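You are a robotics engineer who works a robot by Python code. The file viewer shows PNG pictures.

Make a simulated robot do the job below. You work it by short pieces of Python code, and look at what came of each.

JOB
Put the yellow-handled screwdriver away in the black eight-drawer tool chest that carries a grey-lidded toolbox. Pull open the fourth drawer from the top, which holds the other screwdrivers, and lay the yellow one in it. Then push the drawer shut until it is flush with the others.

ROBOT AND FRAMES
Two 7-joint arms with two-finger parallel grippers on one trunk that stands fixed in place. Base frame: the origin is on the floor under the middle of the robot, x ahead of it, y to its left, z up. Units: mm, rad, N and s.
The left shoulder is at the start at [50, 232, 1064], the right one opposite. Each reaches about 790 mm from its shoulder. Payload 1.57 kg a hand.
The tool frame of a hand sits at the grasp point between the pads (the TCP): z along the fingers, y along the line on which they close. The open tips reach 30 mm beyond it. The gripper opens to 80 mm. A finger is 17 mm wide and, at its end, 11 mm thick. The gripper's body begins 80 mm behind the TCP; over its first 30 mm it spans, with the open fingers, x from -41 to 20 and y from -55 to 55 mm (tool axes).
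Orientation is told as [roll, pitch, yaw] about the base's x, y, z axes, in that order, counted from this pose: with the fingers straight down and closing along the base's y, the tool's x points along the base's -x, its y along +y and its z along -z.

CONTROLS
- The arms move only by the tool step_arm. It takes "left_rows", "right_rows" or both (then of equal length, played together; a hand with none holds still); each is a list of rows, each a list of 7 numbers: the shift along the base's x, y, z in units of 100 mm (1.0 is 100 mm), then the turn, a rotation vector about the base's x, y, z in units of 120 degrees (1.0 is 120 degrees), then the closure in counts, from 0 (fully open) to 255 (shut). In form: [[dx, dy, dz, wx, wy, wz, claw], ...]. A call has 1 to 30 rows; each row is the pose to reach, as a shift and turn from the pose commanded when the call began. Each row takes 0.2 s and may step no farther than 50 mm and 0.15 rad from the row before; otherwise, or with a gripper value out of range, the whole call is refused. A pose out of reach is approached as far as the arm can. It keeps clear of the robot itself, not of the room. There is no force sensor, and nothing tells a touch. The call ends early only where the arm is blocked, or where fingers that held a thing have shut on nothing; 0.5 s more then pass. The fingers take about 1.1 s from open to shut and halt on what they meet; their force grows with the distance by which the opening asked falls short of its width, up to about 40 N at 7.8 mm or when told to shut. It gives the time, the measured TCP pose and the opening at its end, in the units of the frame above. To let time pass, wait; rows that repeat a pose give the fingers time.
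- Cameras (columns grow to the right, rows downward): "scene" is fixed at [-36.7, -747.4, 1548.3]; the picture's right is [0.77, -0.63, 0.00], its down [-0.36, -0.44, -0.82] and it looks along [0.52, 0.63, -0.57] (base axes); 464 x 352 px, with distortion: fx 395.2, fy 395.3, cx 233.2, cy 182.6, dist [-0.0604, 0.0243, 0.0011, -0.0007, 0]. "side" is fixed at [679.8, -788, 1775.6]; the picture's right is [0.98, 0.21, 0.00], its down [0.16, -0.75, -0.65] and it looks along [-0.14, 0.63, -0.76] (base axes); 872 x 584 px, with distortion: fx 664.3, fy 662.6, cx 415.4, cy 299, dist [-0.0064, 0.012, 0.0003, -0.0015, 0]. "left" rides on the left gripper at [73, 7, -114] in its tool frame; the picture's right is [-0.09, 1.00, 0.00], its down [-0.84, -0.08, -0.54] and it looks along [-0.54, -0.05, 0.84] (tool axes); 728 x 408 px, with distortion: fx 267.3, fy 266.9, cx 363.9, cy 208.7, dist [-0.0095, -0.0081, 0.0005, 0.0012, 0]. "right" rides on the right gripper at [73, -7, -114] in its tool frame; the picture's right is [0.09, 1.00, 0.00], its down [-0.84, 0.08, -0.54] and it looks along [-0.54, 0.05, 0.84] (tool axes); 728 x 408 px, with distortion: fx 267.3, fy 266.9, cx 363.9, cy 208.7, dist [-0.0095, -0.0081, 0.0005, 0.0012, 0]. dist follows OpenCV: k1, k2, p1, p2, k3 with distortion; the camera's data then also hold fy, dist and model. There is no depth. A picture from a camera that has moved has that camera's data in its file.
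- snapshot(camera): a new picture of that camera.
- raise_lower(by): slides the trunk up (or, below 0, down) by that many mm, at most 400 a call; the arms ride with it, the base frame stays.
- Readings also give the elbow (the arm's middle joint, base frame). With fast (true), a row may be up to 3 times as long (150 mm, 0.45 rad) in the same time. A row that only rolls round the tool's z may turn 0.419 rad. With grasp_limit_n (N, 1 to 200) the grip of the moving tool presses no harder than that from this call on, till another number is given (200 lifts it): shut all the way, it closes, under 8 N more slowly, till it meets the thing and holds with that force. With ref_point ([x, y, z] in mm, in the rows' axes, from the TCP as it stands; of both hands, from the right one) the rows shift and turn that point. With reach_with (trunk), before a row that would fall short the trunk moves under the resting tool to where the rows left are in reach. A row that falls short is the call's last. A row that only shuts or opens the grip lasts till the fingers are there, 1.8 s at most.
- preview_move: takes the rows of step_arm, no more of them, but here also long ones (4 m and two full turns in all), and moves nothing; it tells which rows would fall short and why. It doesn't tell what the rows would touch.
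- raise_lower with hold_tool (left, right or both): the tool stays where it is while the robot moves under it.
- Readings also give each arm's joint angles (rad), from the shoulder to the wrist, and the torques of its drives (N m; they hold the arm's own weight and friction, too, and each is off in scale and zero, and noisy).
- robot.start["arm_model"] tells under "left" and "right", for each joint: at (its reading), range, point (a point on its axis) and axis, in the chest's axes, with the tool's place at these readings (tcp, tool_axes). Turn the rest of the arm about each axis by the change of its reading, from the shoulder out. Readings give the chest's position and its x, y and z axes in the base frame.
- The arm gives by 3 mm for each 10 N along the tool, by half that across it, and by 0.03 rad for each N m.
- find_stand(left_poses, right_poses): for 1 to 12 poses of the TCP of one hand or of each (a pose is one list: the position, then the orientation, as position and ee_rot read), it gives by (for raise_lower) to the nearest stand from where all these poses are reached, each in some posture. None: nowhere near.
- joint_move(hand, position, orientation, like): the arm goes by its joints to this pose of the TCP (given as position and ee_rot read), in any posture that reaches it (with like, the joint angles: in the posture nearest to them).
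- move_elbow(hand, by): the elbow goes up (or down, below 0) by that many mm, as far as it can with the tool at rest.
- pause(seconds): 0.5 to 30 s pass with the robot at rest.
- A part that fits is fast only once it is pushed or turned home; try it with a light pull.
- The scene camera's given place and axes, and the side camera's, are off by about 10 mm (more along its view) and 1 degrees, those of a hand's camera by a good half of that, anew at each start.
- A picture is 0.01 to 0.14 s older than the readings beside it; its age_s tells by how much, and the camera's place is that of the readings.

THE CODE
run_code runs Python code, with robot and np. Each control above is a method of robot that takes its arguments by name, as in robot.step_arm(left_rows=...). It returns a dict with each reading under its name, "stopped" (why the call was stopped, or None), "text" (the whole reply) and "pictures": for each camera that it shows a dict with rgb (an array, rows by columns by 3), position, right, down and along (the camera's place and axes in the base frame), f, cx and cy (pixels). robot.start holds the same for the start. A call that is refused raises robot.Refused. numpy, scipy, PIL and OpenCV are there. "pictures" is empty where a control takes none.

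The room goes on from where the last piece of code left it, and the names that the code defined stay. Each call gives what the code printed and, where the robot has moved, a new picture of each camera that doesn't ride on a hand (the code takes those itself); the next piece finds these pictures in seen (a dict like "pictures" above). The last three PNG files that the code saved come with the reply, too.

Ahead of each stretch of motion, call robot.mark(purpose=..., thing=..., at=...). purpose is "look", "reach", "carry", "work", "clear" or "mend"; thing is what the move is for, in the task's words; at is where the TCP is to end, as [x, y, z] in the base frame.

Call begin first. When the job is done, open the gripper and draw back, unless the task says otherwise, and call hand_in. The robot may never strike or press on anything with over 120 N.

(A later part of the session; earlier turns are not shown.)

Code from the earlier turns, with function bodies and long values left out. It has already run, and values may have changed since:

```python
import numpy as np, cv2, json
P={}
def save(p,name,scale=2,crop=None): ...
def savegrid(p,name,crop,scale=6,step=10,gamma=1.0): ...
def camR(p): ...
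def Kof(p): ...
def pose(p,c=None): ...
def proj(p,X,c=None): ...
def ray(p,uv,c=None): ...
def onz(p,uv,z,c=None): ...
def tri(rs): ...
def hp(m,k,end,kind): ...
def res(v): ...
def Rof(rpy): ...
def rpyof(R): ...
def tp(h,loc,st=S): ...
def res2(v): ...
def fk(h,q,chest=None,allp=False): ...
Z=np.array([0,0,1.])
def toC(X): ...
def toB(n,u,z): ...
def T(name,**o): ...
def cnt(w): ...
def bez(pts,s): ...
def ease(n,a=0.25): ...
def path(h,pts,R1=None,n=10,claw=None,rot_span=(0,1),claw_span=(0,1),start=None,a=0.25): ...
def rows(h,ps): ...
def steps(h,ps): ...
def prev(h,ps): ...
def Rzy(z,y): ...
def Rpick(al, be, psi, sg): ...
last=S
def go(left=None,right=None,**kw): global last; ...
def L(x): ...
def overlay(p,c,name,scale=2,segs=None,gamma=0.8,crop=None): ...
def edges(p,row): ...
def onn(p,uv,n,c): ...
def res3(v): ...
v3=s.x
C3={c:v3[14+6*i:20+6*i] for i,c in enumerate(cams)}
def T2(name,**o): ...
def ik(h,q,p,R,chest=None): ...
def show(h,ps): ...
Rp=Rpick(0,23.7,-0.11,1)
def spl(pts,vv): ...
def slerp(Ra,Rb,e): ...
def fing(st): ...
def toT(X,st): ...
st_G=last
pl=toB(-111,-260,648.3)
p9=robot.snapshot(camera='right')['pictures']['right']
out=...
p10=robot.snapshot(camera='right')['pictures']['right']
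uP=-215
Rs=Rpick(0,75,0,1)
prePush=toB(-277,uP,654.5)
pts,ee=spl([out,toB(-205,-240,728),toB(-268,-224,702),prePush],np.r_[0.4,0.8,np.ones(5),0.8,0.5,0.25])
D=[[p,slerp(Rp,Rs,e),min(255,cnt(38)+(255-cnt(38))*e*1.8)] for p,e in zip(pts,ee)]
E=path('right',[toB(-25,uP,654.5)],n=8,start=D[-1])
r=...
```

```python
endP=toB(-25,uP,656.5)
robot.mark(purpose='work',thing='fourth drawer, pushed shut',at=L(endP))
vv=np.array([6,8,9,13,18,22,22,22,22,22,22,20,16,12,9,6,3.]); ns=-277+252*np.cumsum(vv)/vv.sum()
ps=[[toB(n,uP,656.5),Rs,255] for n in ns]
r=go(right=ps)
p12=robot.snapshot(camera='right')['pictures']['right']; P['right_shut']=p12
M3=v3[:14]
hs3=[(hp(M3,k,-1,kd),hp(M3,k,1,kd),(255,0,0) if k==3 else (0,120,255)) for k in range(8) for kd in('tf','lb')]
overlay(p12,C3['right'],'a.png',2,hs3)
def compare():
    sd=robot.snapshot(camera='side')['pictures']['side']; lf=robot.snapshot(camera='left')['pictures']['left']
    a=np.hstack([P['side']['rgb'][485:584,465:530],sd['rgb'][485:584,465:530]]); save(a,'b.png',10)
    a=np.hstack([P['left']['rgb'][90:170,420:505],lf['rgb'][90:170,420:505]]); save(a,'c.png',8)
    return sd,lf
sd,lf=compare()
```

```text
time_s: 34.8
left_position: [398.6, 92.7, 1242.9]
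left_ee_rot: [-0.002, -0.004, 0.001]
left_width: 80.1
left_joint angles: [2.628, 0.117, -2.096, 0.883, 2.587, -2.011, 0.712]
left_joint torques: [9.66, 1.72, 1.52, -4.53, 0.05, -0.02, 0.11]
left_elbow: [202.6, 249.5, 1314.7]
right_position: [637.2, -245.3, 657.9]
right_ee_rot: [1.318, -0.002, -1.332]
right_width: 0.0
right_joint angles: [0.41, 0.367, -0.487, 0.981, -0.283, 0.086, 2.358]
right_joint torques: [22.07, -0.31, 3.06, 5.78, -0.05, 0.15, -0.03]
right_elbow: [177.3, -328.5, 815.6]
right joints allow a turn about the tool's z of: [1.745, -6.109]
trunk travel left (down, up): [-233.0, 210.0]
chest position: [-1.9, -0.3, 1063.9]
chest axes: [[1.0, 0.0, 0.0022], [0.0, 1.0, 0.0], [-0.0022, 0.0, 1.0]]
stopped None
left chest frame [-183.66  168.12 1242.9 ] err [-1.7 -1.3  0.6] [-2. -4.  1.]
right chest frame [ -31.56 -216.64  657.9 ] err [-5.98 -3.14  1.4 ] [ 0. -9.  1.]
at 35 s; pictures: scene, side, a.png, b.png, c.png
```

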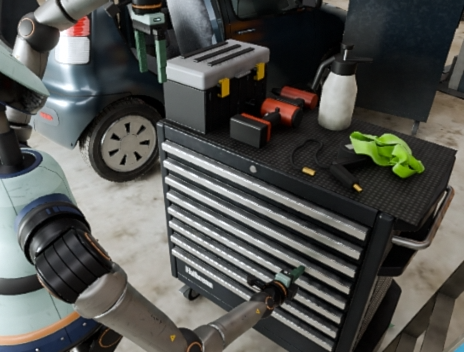

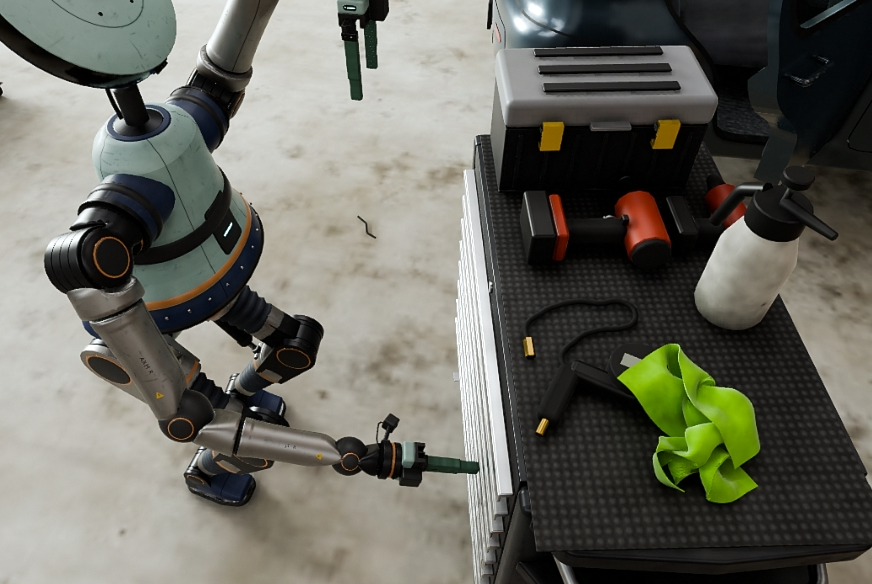

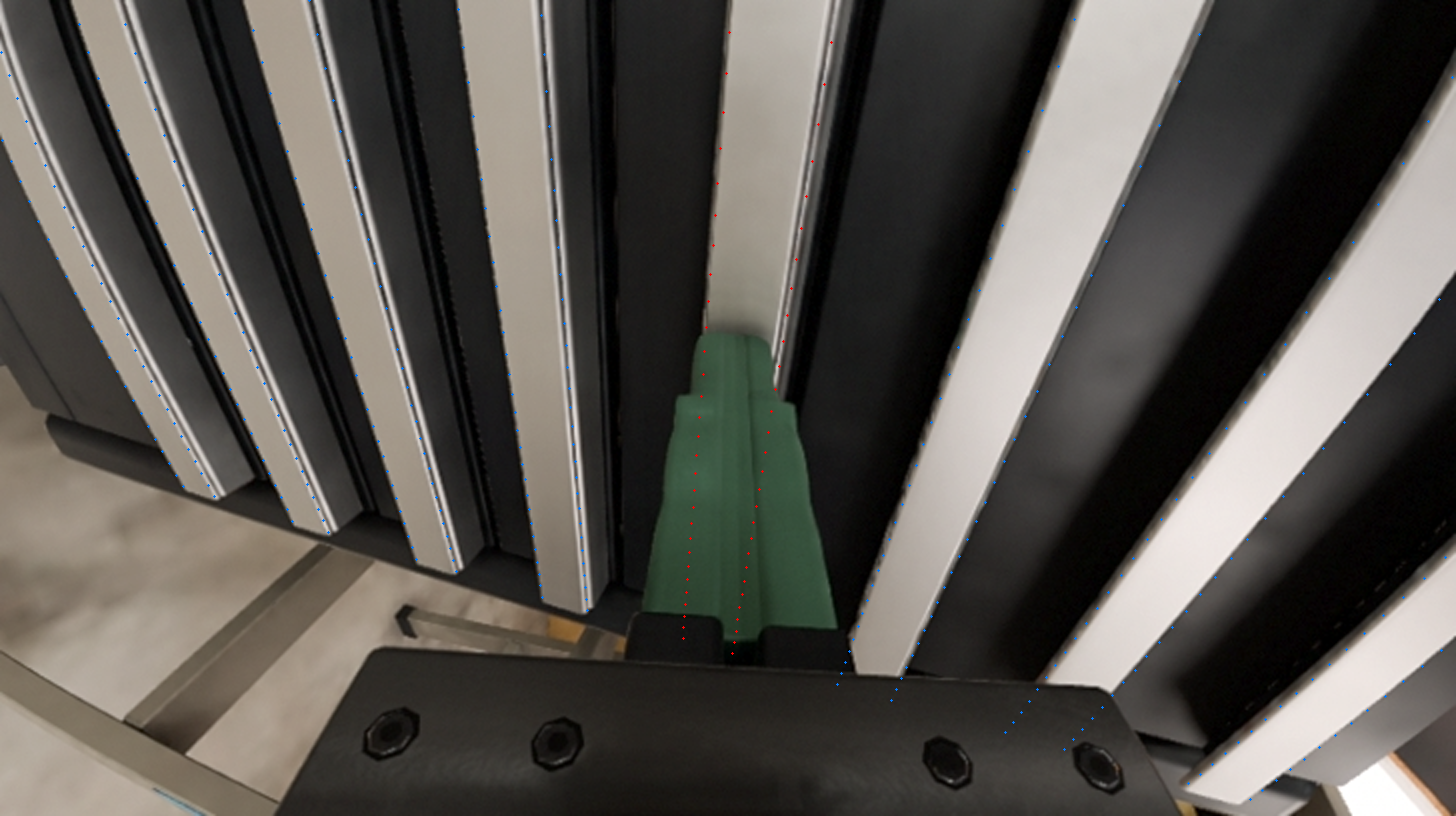

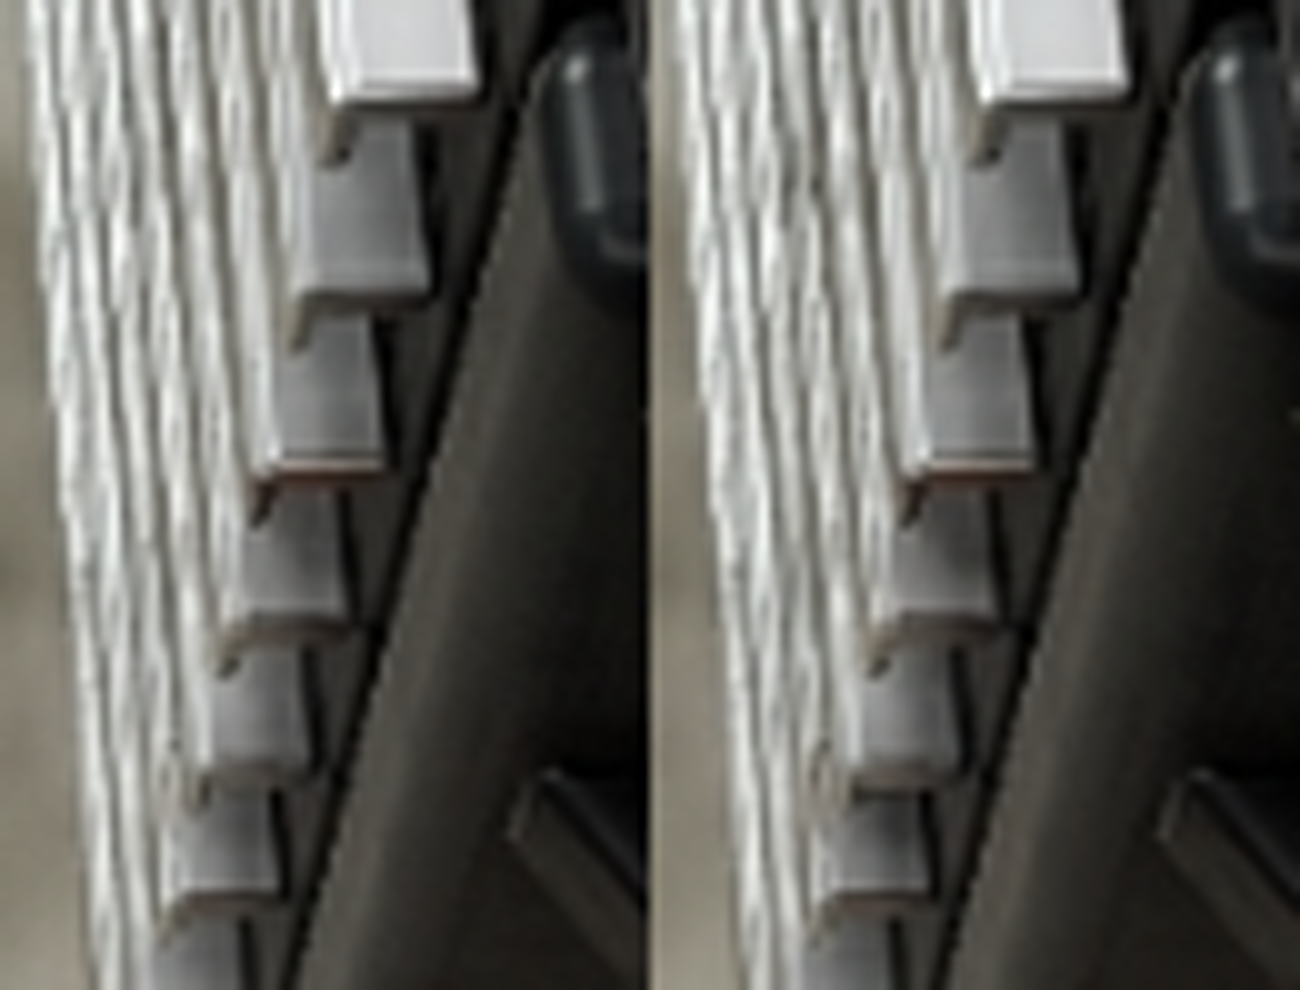

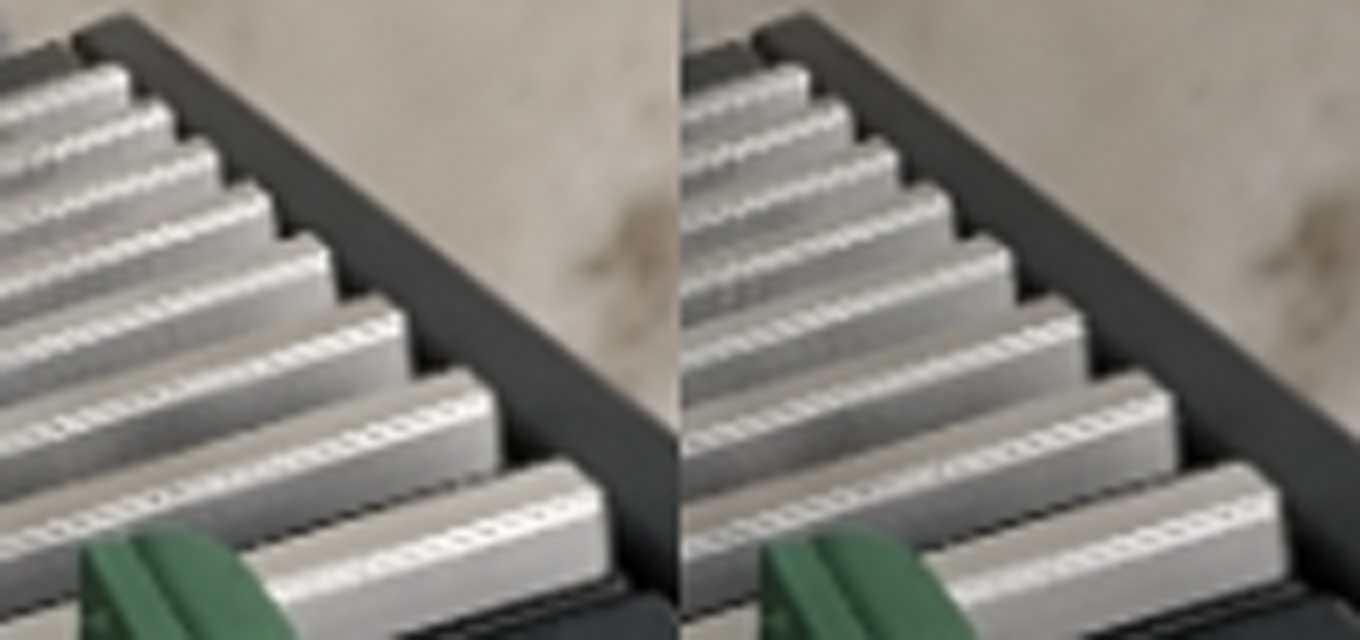

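```python
fin=toB(-175,-225,700)
robot.mark(purpose='clear',thing='fourth drawer',at=L(fin))
ps=path('right',[toB(-100,uP,660),fin],Rs,n=9,claw=0,claw_span=(0.2,0.9))
r=go(right=ps)
sd,lf=compare()
def shift(a,b,box):
    x0,y0,x1,y1=box; A=a['rgb'].astype(np.float32).mean(2); B=b['rgb'].astype(np.float32).mean(2); best=[]
    for dx in np.arange(-3,3.01,0.05):
        Bs=cv2.warpAffine(B,np.float32([[1,0,-dx],[0,1,0]]),B.shape[::-1],flags=cv2.INTER_CUBIC)
        best.append((np.corrcoef(A[y0:y1,x0:x1].ravel(),Bs[y0:y1,x0:x1].ravel())[0,1],dx))
    return max(best)
print('4th handle end, px (about 1.8 mm each):',shift(P['side'],sd,(484,538,503,553)),'3rd:',shift(P['side'],sd,(488,520,507,535)))
sc=robot.snapshot(camera='scene')['pictures']['scene']
save(np.hstack([P['side']['rgb'][30:,440:],sd['rgb'][30:,440:]]),'a.png',1.6)
```

```text
time_s: 37.0
left_position: [400.2, 94.7, 1242.1]
left_ee_rot: [-0.002, 0.0, 0.001]
left_width: 80.1
left_joint angles: [2.628, 0.117, -2.094, 0.881, 2.587, -2.011, 0.712]
left_joint torques: [10.06, 1.39, 1.61, -4.26, 0.04, 0.05, 0.1]
left_elbow: [202.6, 249.5, 1314.7]
right_position: [499.3, -288.4, 702.0]
right_ee_rot: [1.312, 0.003, -1.334]
right_width: 80.2
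right_joint angles: [-0.145, 0.654, -0.272, 1.705, -0.183, -0.091, 2.356]
right_joint torques: [7.77, 4.85, 3.71, 5.11, -0.11, 0.6, -0.03]
right_elbow: [35.7, -407.4, 827.8]
right joints allow a turn about the tool's z of: [2.618, -6.283]
trunk travel left (down, up): [-232.0, 211.0]
chest position: [-1.1, -0.2, 1063.0]
chest axes: [[1.0, 0.0, 0.0], [0.0, 1.0, 0.0], [0.0, 0.0, 1.0]]
stopped None
left chest frame [-181.63  169.68 1242.1 ] err [-0.1  0.7 -0.2] [-2. -0.  1.]
right chest frame [-175.73 -225.98  702.  ] err [-0.48 -1.13  2.  ] [ 4. -2. -1.]
4th handle end, px (about 1.8 mm each): (np.float64(0.9989939145670483), np.float64(-1.0658141036401503e-14)) 3rd: (np.float64(0.9988011890350131), np.float64(-1.0658141036401503e-14))
at 37 s; pictures: scene, side, b.png, c.png, a.png
```

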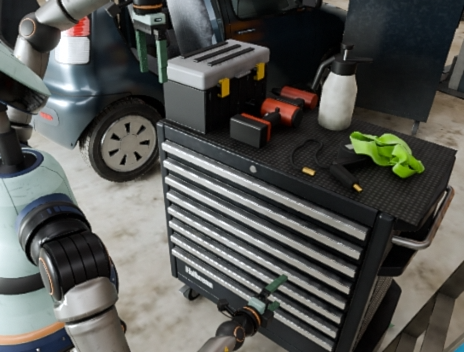

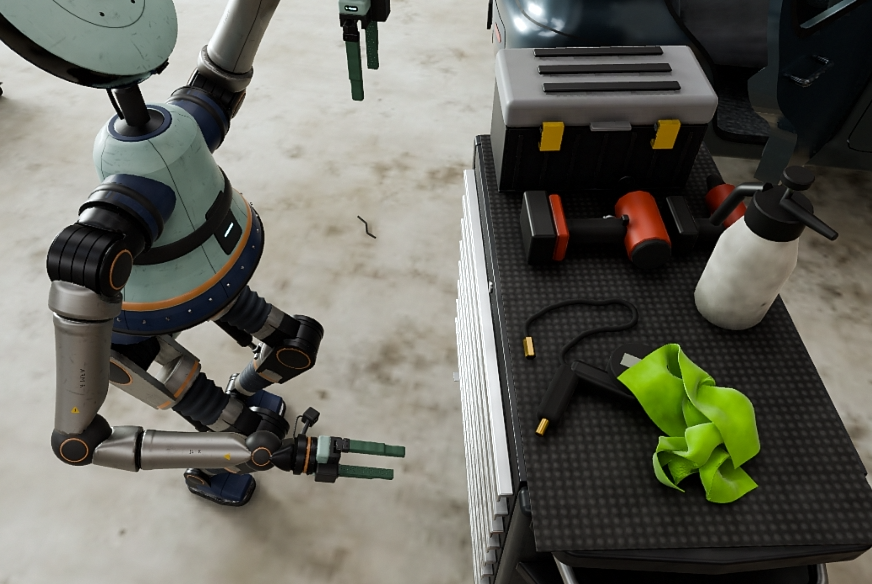

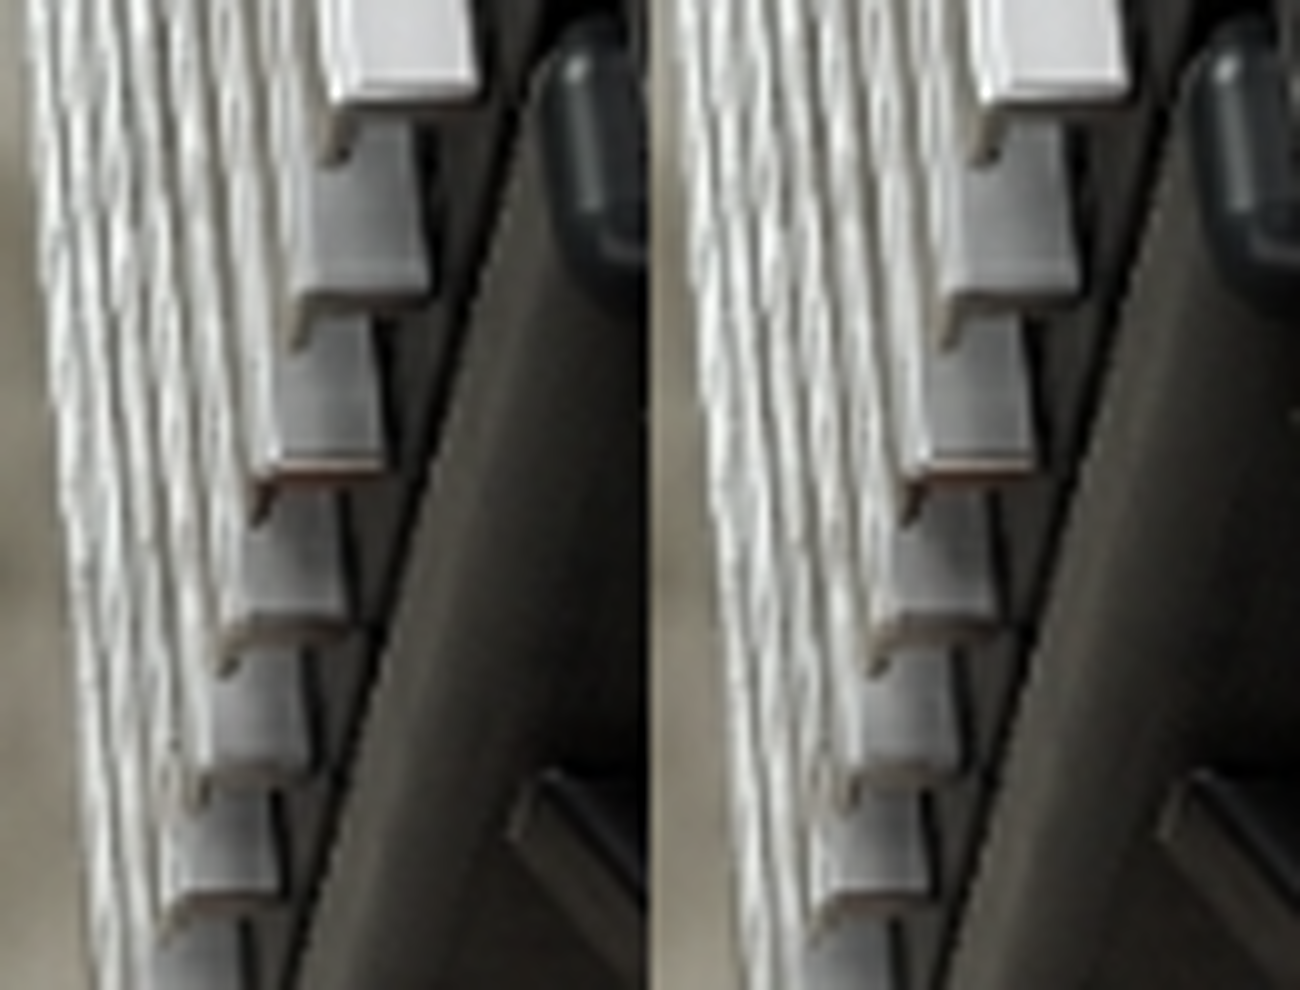

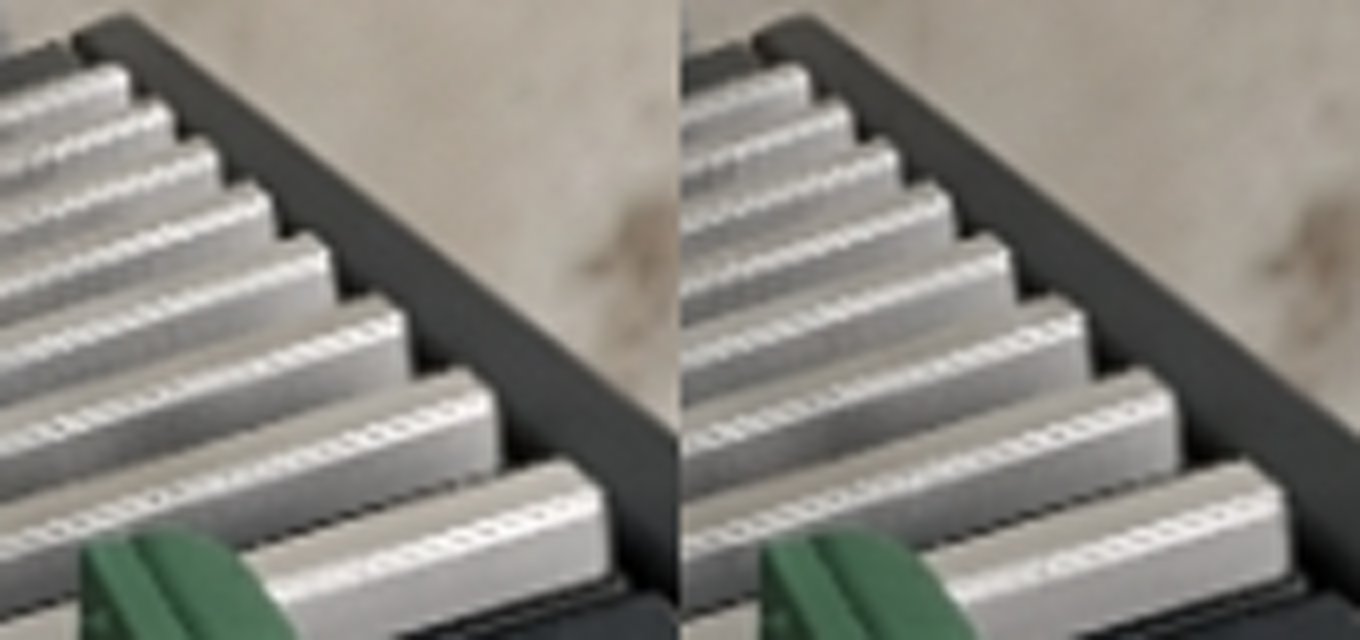

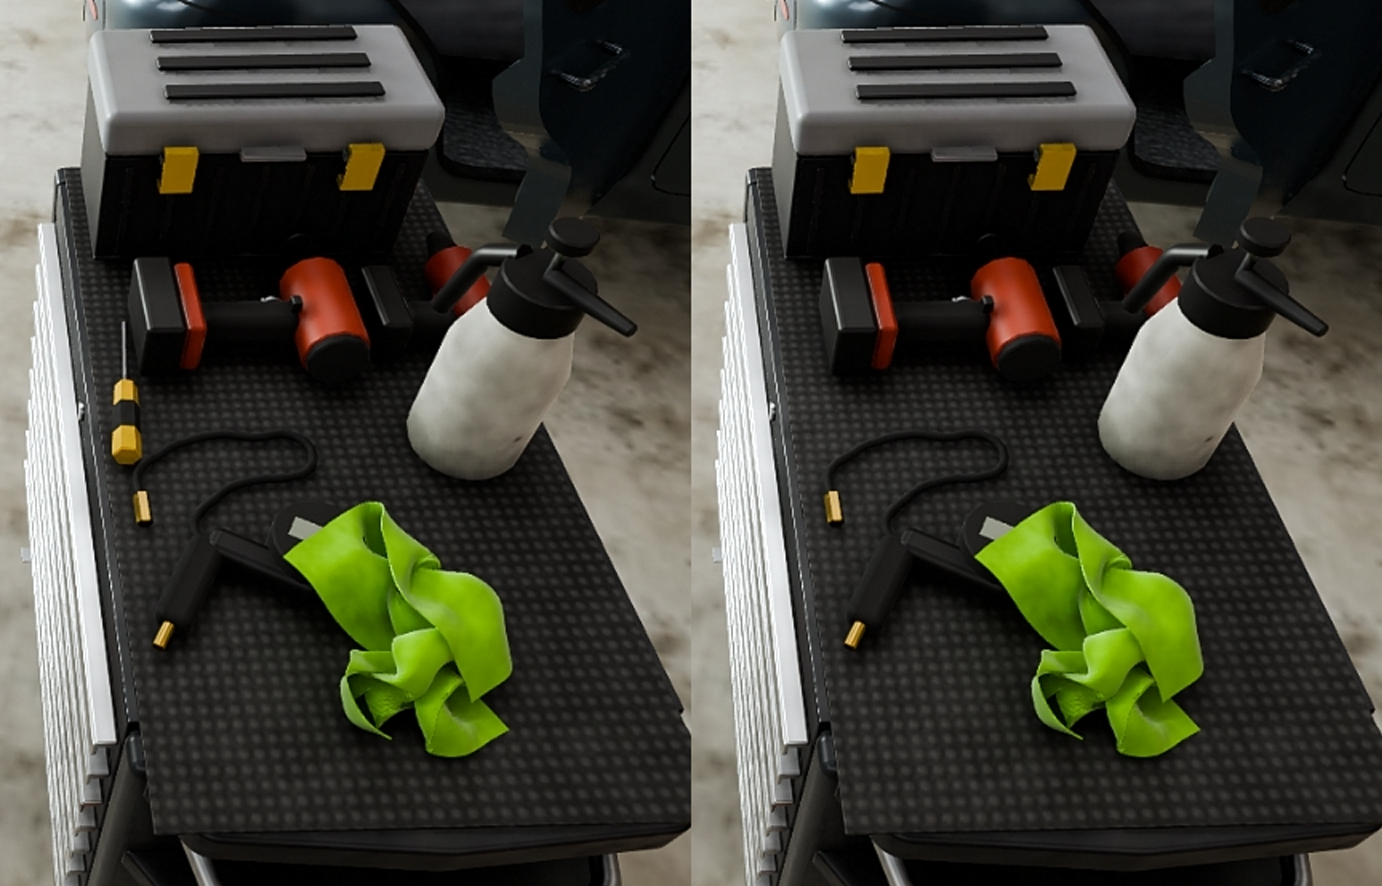

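Request:
hand_in()

```text
Handed in.
```

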